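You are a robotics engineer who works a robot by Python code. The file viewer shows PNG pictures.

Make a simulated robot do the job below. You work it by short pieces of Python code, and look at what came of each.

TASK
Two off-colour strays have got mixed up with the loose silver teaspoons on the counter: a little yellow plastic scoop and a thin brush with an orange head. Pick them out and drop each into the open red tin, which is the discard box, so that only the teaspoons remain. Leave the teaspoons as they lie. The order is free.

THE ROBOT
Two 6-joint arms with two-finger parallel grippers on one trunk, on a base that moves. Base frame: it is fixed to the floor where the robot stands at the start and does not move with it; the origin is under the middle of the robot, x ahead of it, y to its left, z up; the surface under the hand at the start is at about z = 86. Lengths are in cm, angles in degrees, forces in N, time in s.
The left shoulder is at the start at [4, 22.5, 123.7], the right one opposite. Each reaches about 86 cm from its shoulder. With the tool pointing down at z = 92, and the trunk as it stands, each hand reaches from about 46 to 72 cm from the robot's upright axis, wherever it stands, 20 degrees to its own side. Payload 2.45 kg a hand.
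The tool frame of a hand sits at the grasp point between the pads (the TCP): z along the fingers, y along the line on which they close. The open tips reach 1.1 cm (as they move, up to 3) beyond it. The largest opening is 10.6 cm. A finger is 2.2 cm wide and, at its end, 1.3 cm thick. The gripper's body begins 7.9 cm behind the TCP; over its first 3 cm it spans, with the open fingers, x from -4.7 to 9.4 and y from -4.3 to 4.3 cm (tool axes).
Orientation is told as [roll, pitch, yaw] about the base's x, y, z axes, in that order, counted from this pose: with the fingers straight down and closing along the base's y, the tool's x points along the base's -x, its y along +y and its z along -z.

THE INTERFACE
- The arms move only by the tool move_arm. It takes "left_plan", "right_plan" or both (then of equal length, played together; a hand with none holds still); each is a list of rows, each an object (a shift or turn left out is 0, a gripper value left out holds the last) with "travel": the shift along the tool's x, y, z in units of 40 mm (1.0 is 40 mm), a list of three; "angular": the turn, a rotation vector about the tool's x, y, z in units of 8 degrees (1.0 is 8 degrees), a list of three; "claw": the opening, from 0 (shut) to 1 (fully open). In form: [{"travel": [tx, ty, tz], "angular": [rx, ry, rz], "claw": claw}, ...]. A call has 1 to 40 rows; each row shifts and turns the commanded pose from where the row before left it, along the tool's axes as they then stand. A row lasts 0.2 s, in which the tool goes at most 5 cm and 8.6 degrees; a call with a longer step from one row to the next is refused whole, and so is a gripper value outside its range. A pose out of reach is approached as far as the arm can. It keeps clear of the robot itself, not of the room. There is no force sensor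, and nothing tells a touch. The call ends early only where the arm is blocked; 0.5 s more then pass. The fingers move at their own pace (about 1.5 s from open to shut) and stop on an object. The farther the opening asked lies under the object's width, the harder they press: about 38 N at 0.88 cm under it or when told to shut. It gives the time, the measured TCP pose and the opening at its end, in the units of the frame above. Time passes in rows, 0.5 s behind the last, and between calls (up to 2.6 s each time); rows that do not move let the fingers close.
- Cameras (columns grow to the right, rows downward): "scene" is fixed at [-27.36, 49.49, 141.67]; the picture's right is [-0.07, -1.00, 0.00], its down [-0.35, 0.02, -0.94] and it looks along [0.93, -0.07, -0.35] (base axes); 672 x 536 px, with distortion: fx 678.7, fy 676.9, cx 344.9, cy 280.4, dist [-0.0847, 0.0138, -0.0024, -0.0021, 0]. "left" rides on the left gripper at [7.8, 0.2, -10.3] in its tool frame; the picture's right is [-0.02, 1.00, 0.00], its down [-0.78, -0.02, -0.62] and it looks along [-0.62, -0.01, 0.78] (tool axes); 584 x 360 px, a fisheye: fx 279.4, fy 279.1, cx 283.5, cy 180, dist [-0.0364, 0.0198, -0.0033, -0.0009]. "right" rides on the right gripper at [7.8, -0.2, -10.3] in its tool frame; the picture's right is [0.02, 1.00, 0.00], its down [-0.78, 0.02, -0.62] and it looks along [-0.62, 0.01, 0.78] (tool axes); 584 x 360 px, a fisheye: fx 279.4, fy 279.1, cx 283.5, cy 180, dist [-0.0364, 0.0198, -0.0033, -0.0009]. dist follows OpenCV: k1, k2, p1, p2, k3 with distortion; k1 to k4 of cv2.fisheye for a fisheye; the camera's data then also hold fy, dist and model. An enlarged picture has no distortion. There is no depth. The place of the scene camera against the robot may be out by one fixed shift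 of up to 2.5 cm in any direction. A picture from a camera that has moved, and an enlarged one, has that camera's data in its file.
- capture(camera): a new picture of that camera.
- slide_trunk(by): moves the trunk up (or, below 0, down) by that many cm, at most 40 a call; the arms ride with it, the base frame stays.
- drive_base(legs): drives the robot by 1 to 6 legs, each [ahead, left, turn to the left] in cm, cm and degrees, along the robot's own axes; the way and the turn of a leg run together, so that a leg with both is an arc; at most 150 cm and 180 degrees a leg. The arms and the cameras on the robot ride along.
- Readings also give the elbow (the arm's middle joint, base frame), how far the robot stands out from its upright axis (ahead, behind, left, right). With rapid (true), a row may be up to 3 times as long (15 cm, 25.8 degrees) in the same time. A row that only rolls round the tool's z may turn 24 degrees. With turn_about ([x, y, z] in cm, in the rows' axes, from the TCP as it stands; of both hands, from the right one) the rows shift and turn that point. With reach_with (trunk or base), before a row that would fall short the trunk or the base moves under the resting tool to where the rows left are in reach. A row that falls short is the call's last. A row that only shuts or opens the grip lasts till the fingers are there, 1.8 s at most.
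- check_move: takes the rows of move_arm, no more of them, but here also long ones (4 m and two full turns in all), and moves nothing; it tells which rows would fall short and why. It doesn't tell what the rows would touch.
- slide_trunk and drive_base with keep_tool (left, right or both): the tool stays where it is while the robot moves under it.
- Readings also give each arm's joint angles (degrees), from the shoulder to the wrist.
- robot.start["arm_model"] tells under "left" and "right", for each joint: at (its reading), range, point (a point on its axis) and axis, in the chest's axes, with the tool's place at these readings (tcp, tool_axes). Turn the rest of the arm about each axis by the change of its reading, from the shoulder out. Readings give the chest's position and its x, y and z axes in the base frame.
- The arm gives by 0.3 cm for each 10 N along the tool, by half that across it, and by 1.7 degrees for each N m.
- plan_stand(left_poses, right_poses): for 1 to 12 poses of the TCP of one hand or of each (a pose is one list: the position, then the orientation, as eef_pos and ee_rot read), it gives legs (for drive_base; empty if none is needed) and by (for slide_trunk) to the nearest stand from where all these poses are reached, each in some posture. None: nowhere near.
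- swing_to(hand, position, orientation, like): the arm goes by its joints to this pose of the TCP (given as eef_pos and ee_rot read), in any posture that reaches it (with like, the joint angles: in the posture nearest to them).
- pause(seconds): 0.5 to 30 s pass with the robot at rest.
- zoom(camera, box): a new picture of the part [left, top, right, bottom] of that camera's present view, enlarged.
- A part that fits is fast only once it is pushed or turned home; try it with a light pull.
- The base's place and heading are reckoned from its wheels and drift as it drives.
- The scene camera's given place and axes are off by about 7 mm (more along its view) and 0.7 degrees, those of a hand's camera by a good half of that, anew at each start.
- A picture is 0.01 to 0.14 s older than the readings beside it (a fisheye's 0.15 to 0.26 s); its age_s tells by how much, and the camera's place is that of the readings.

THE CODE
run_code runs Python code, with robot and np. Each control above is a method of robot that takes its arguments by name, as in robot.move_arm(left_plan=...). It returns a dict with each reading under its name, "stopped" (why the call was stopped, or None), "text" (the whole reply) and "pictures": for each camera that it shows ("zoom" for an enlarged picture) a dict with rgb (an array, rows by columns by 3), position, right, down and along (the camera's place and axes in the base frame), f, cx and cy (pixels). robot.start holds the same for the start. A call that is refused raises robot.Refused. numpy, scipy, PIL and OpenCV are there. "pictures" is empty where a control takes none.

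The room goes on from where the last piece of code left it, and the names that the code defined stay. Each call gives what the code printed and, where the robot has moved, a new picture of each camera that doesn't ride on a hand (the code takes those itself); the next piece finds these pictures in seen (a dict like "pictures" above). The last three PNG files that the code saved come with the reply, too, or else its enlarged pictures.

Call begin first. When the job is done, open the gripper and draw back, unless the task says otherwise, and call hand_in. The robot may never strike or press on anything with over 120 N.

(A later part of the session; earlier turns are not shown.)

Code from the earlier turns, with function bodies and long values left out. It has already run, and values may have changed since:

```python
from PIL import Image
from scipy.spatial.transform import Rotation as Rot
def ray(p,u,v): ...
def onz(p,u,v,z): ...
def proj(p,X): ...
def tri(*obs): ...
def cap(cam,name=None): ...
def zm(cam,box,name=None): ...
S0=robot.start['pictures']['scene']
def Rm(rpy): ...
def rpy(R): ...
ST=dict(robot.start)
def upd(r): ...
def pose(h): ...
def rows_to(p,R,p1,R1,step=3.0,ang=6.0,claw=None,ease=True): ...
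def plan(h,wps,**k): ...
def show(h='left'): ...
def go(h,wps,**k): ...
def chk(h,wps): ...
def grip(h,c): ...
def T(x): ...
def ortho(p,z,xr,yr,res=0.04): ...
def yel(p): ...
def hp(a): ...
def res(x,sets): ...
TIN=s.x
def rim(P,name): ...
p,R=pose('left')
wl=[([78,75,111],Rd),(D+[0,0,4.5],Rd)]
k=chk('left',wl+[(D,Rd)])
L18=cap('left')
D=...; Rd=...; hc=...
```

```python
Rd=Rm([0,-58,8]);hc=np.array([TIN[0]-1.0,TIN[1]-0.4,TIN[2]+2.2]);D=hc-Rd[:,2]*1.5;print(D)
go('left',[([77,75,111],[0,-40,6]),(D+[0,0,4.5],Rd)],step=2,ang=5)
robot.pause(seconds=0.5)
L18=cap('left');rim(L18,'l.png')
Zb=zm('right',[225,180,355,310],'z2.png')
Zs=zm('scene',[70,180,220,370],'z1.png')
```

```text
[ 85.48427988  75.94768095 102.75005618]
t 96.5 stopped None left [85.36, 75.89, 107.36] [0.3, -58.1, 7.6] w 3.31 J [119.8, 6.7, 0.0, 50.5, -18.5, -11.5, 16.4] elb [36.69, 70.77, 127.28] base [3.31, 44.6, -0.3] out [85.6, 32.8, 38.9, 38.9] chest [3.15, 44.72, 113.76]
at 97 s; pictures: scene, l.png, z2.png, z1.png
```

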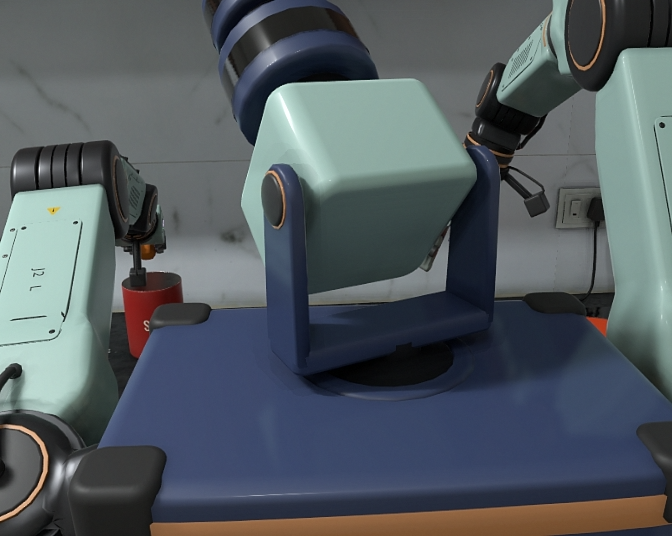

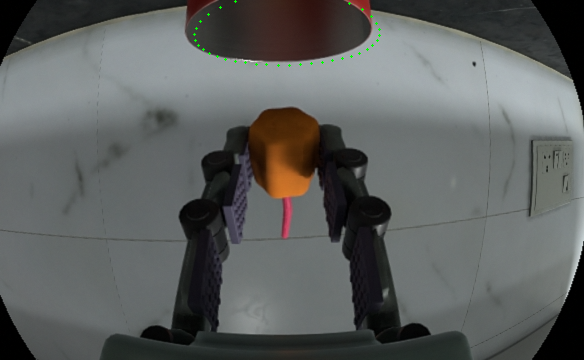

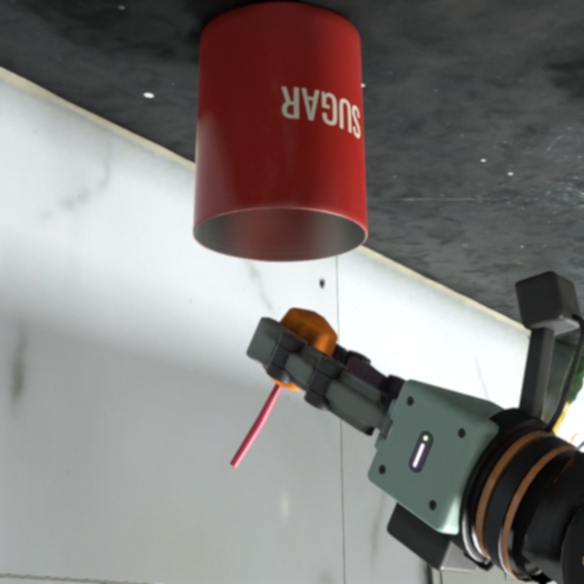

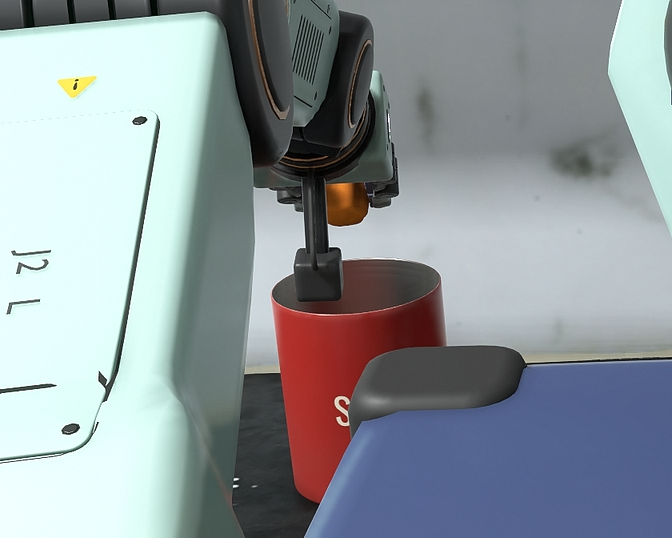

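```python
go('left',[(D+[0.1,-0.15,0],Rd)],step=1.2)
robot.pause(seconds=0.5)
Zb=zm('right',[225,180,355,310],'z1.png')
upd(robot.move_arm(left_plan=[{'claw':0.50},{},{},{}]));show()
robot.pause(seconds=1)
L19=cap('left','l.png')
Zc=zm('right',[225,180,355,310],'z2.png')
```

```text
t 98.5 stopped None left [85.65, 75.93, 102.62] [-0.6, -57.9, 8.7] w 3.31 J [115.3, 6.6, 0.0, 50.3, -27.0, -7.6, 25.9] elb [37.49, 70.89, 125.02] base [3.31, 44.6, -0.3] out [85.9, 32.8, 38.9, 38.9] chest [3.18, 44.74, 113.76]
t 100.4 stopped None left [85.66, 75.92, 102.62] [-0.6, -57.9, 8.7] w 5.31 J [115.2, 6.6, 0.0, 50.3, -26.9, -7.6, 25.9] elb [37.49, 70.89, 125.02] base [3.31, 44.6, -0.3] out [85.9, 32.8, 38.9, 38.9] chest [3.18, 44.73, 113.75]
at 101 s; pictures: scene, z1.png, l.png, z2.png
```

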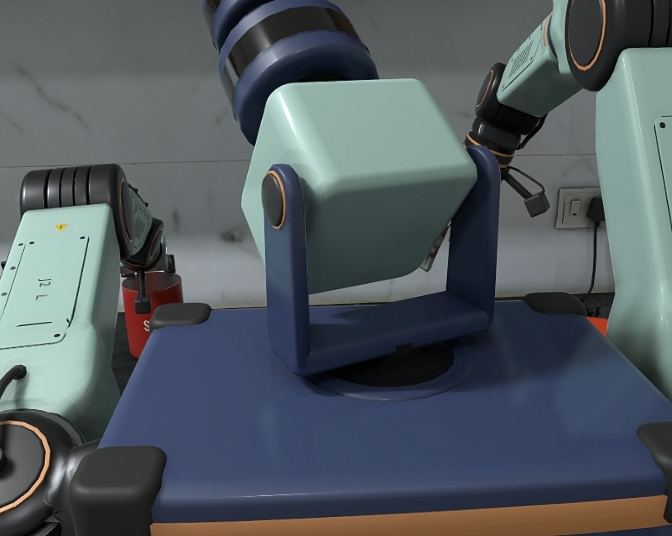

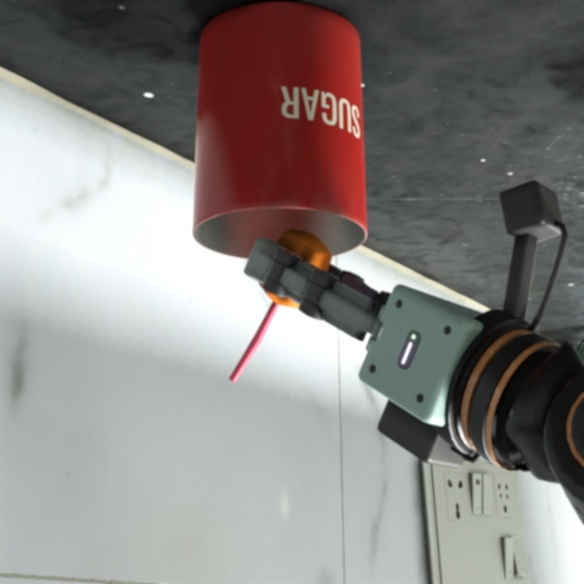

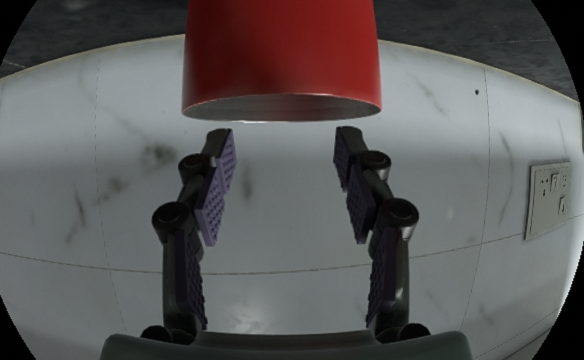

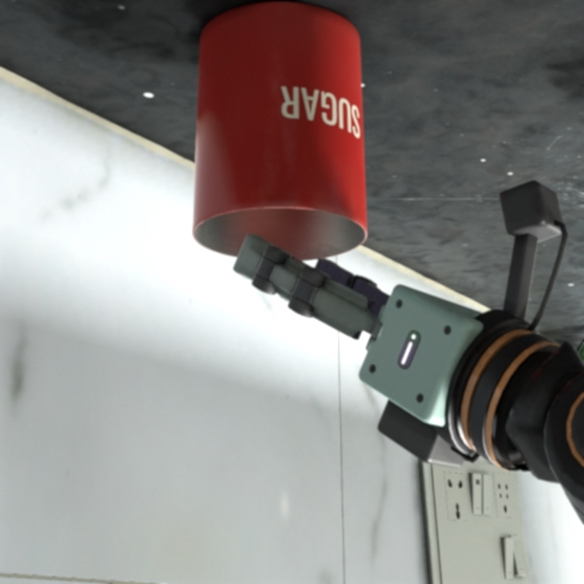

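```python
go('left',[(D+[-1,0,6],Rd),([82,75,111],[0,-44,6])],step=2,ang=4)
upd(robot.slide_trunk(by=5));grip('left',1.0)
Rl=Rm([0,-48,6])@Rot.from_euler('z',-150,degrees=True).as_matrix()
for sgn in (-1,1):
    Rl=Rm([0,-48,6])@Rot.from_euler('z',150*sgn,degrees=True).as_matrix()
    off=Rl@np.array([7.8,0.2,-10.3]);Pt=np.array([TIN[0]-2.5,TIN[1],125.5])-off
    print(sgn,off,Pt)
    k=chk('left',[([82,75,114],Rl),(Pt,Rl)])
    if 'every row' in k['text']: break
if 'every row' in k['text']:
    go('left',[([82,75,114],Rl),(Pt,Rl)],step=2,ang=8)
    robot.pause(seconds=0.5)
    L20=cap('left','l.png')
    u,v=proj(L20,[TIN[0],TIN[1],93])[0];print(u,v)
    Zt=zm('left',[int(u-75),max(0,int(v-75)),int(u+75),min(360,int(v+75))],'z1.png')
```

```text
t 103.9 stopped None left [82.06, 74.92, 111.08] [0.3, -44.2, 5.8] w 5.31 J [124.4, 6.4, 0.0, 44.9, -5.9, -35.3, 2.8] elb [35.75, 70.39, 129.63] base [3.31, 44.6, -0.3] out [81.9, 32.8, 38.9, 38.9] chest [3.17, 44.73, 113.75]
t 106.5 stopped None left [82.09, 74.97, 116.11] [0.3, -44.0, 5.8] w 10.61 J [124.5, 6.4, 0.0, 45.2, -5.9, -35.1, 2.9] elb [35.66, 70.7, 134.6] base [3.31, 44.6, -0.3] out [81.0, 32.8, 38.9, 38.9] chest [3.27, 44.7, 118.72]
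-1 [-2.75802567 -4.38552161 11.83767268] [ 88.00199798  80.91024079 113.66232732]
left hand would fall short: row 8 (row 8: the arm is stretched; short by 2.6 cm and 0.0 degrees; no clear posture reaches the last pose from here; it does with the base 10.0 cm ahead and 0.0 to the left; with reach_with the robot looks for a place from which the rows are in reach)
1 [-3.44025468  3.38573781 11.98630165] [ 88.68422698  73.13898136 113.51369835]
left hand would fall short: row 8 (row 8: the arm is stretched; short by 2.0 cm and 0.0 degrees; no clear posture reaches the last pose from here; it does with the base 10.0 cm ahead and 0.0 to the left; with reach_with the robot looks for a place from which the rows are in reach)
at 107 s; pictures: scene
```

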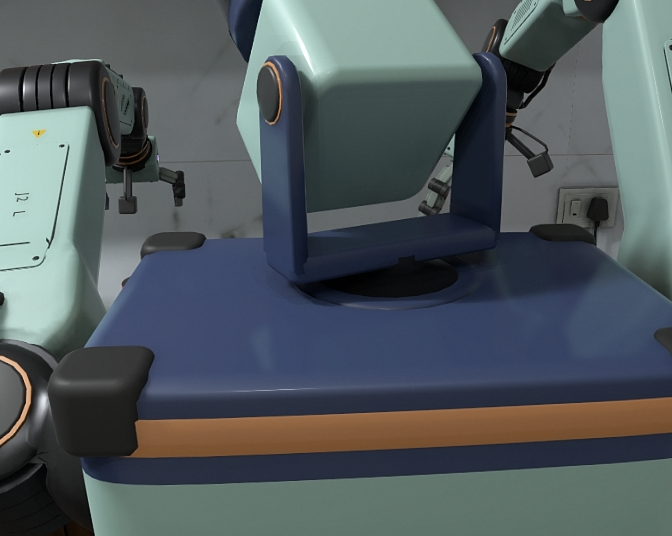

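```python
Rl=Rm([0,-50,6])@Rot.from_euler('z',155,degrees=True).as_matrix()
Pt=np.array([86.5,73.6,113.])
wl=[([82,74.5,114],Rl),(Pt,Rl)]
k=chk('left',wl)
if 'every row' in k['text']:
    go('left',wl,step=2,ang=8)
    robot.pause(seconds=0.5)
    L20=cap('left','l.png')
    u,v=proj(L20,[TIN[0],TIN[1],95])[0];print(u,v)
    Zt=zm('left',[int(u-75),max(0,int(v-75)),int(u+75),min(360,int(v+75))],'z1.png')
```

```text
every row is in reach
t 112.1 stopped None left [86.41, 73.61, 112.86] [27.0, 43.6, -137.6] w 10.61 J [112.6, 4.6, 0.0, 30.9, -4.5, -31.8, -150.9] elb [38.24, 69.61, 128.45] base [3.31, 44.6, -0.3] out [86.9, 32.8, 38.9, 38.9] chest [3.22, 44.69, 118.72]
211.90276385195153 178.02535908491677
at 113 s; pictures: scene, l.png, z1.png
```

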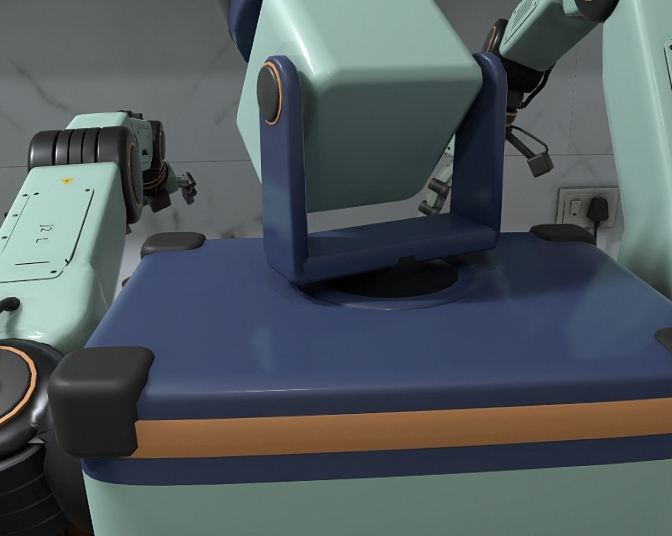

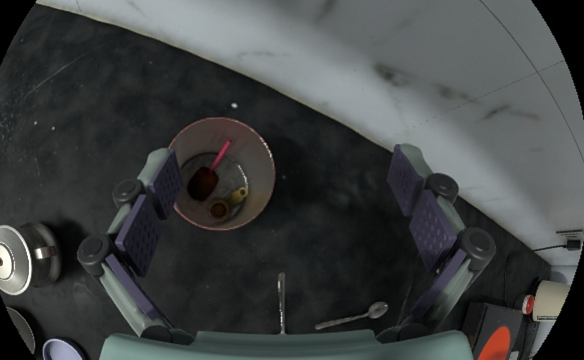

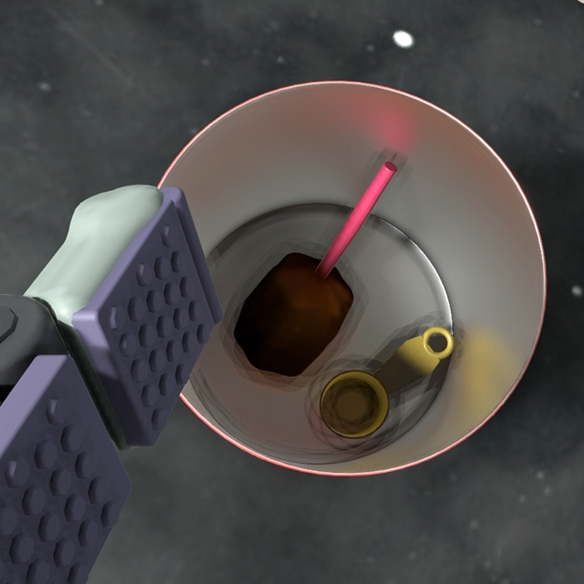

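```python
Ra=Rm([0,-44,4])
go('left',[([80,73,115],Rl),([79,72,115],Ra),([58,68,112],[0,-5,0])],step=3,ang=8)
upd(robot.slide_trunk(by=5))
go('right',[([50,22,116],[0,0,0])])
r=upd(robot.drive_base(legs=[[-3,-44.5,0]]));show();show('right')
robot.pause(seconds=0.5)
S9=cap('scene')
Image.fromarray(np.vstack([S0['rgb'][250:520],S9['rgb'][250:520]])).save('cmp.png')
Zs=zm('scene',[100,250,500,520],'z1.png')
```

```text
t 119.9 stopped None left [57.87, 68.16, 111.8] [0.3, -5.6, -0.3] w 10.61 J [149.3, 1.6, 0.0, 86.4, -2.0, -57.3, 0.0] elb [26.76, 68.29, 145.11] base [3.31, 44.6, -0.3] out [60.9, 32.8, 38.9, 38.9] chest [3.25, 44.7, 118.72]
t 123.9 stopped None right [49.91, 22.01, 116.16] [0.0, 0.2, 0.1] w 10.61 J [158.1, 0.1, 0.0, 101.5, -0.1, -56.7, -0.2] elb [21.91, 21.99, 152.4] base [3.31, 44.6, -0.3] out [58.5, 32.8, 38.9, 38.9] chest [3.1, 44.72, 123.64]
t 131.1 stopped None left [54.71, 23.64, 116.79] [0.2, -5.1, -0.5] w 10.61 J [149.0, 1.6, 0.0, 85.7, -1.9, -58.2, -0.1] elb [23.26, 23.59, 150.01] base [-0.33, 0.26, -0.6] out [58.6, 35.4, 39.0, 38.9] chest [-0.08, 0.29, 123.57]
t 131.1 stopped None right [46.41, -22.57, 116.24] [-0.1, 0.1, -0.1] w 10.61 J [158.0, 0.1, 0.0, 101.4, -0.2, -56.8, -0.2] elb [18.54, -22.51, 152.39] base [-0.33, 0.26, -0.6] out [58.6, 35.4, 39.0, 38.9] chest [-0.08, 0.29, 123.57]
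at 132 s; pictures: scene, cmp.png, z1.png
```

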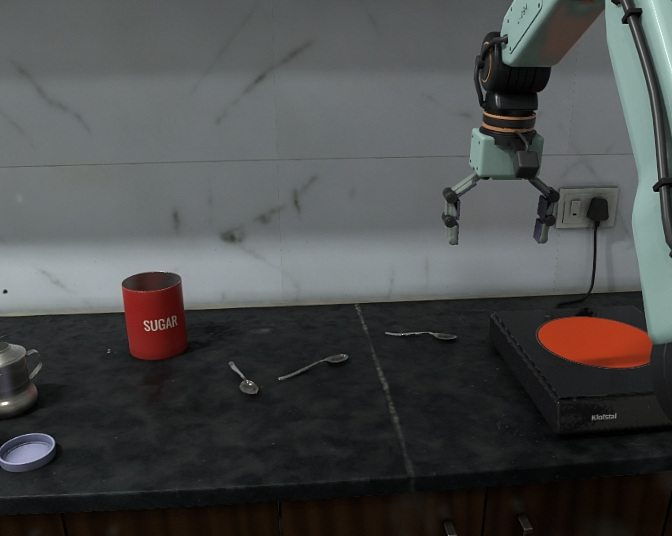

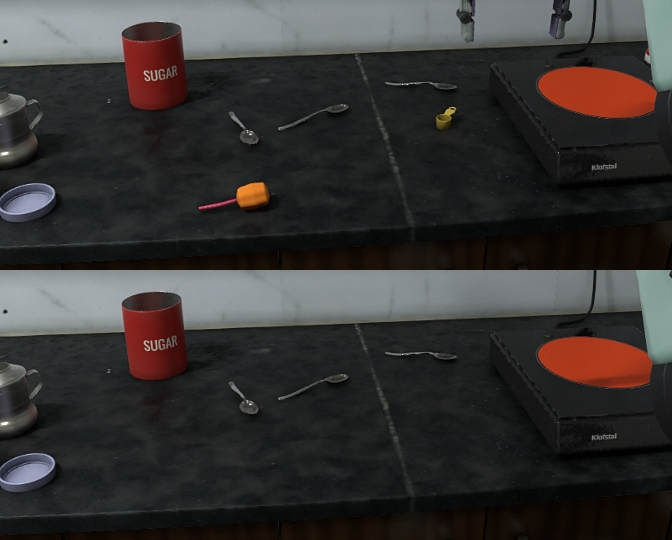

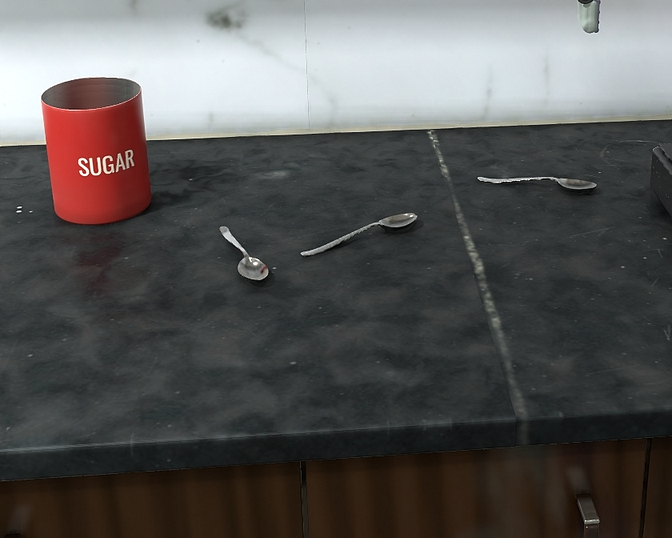

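Request:
hand_in()

```text
Handed in.
```

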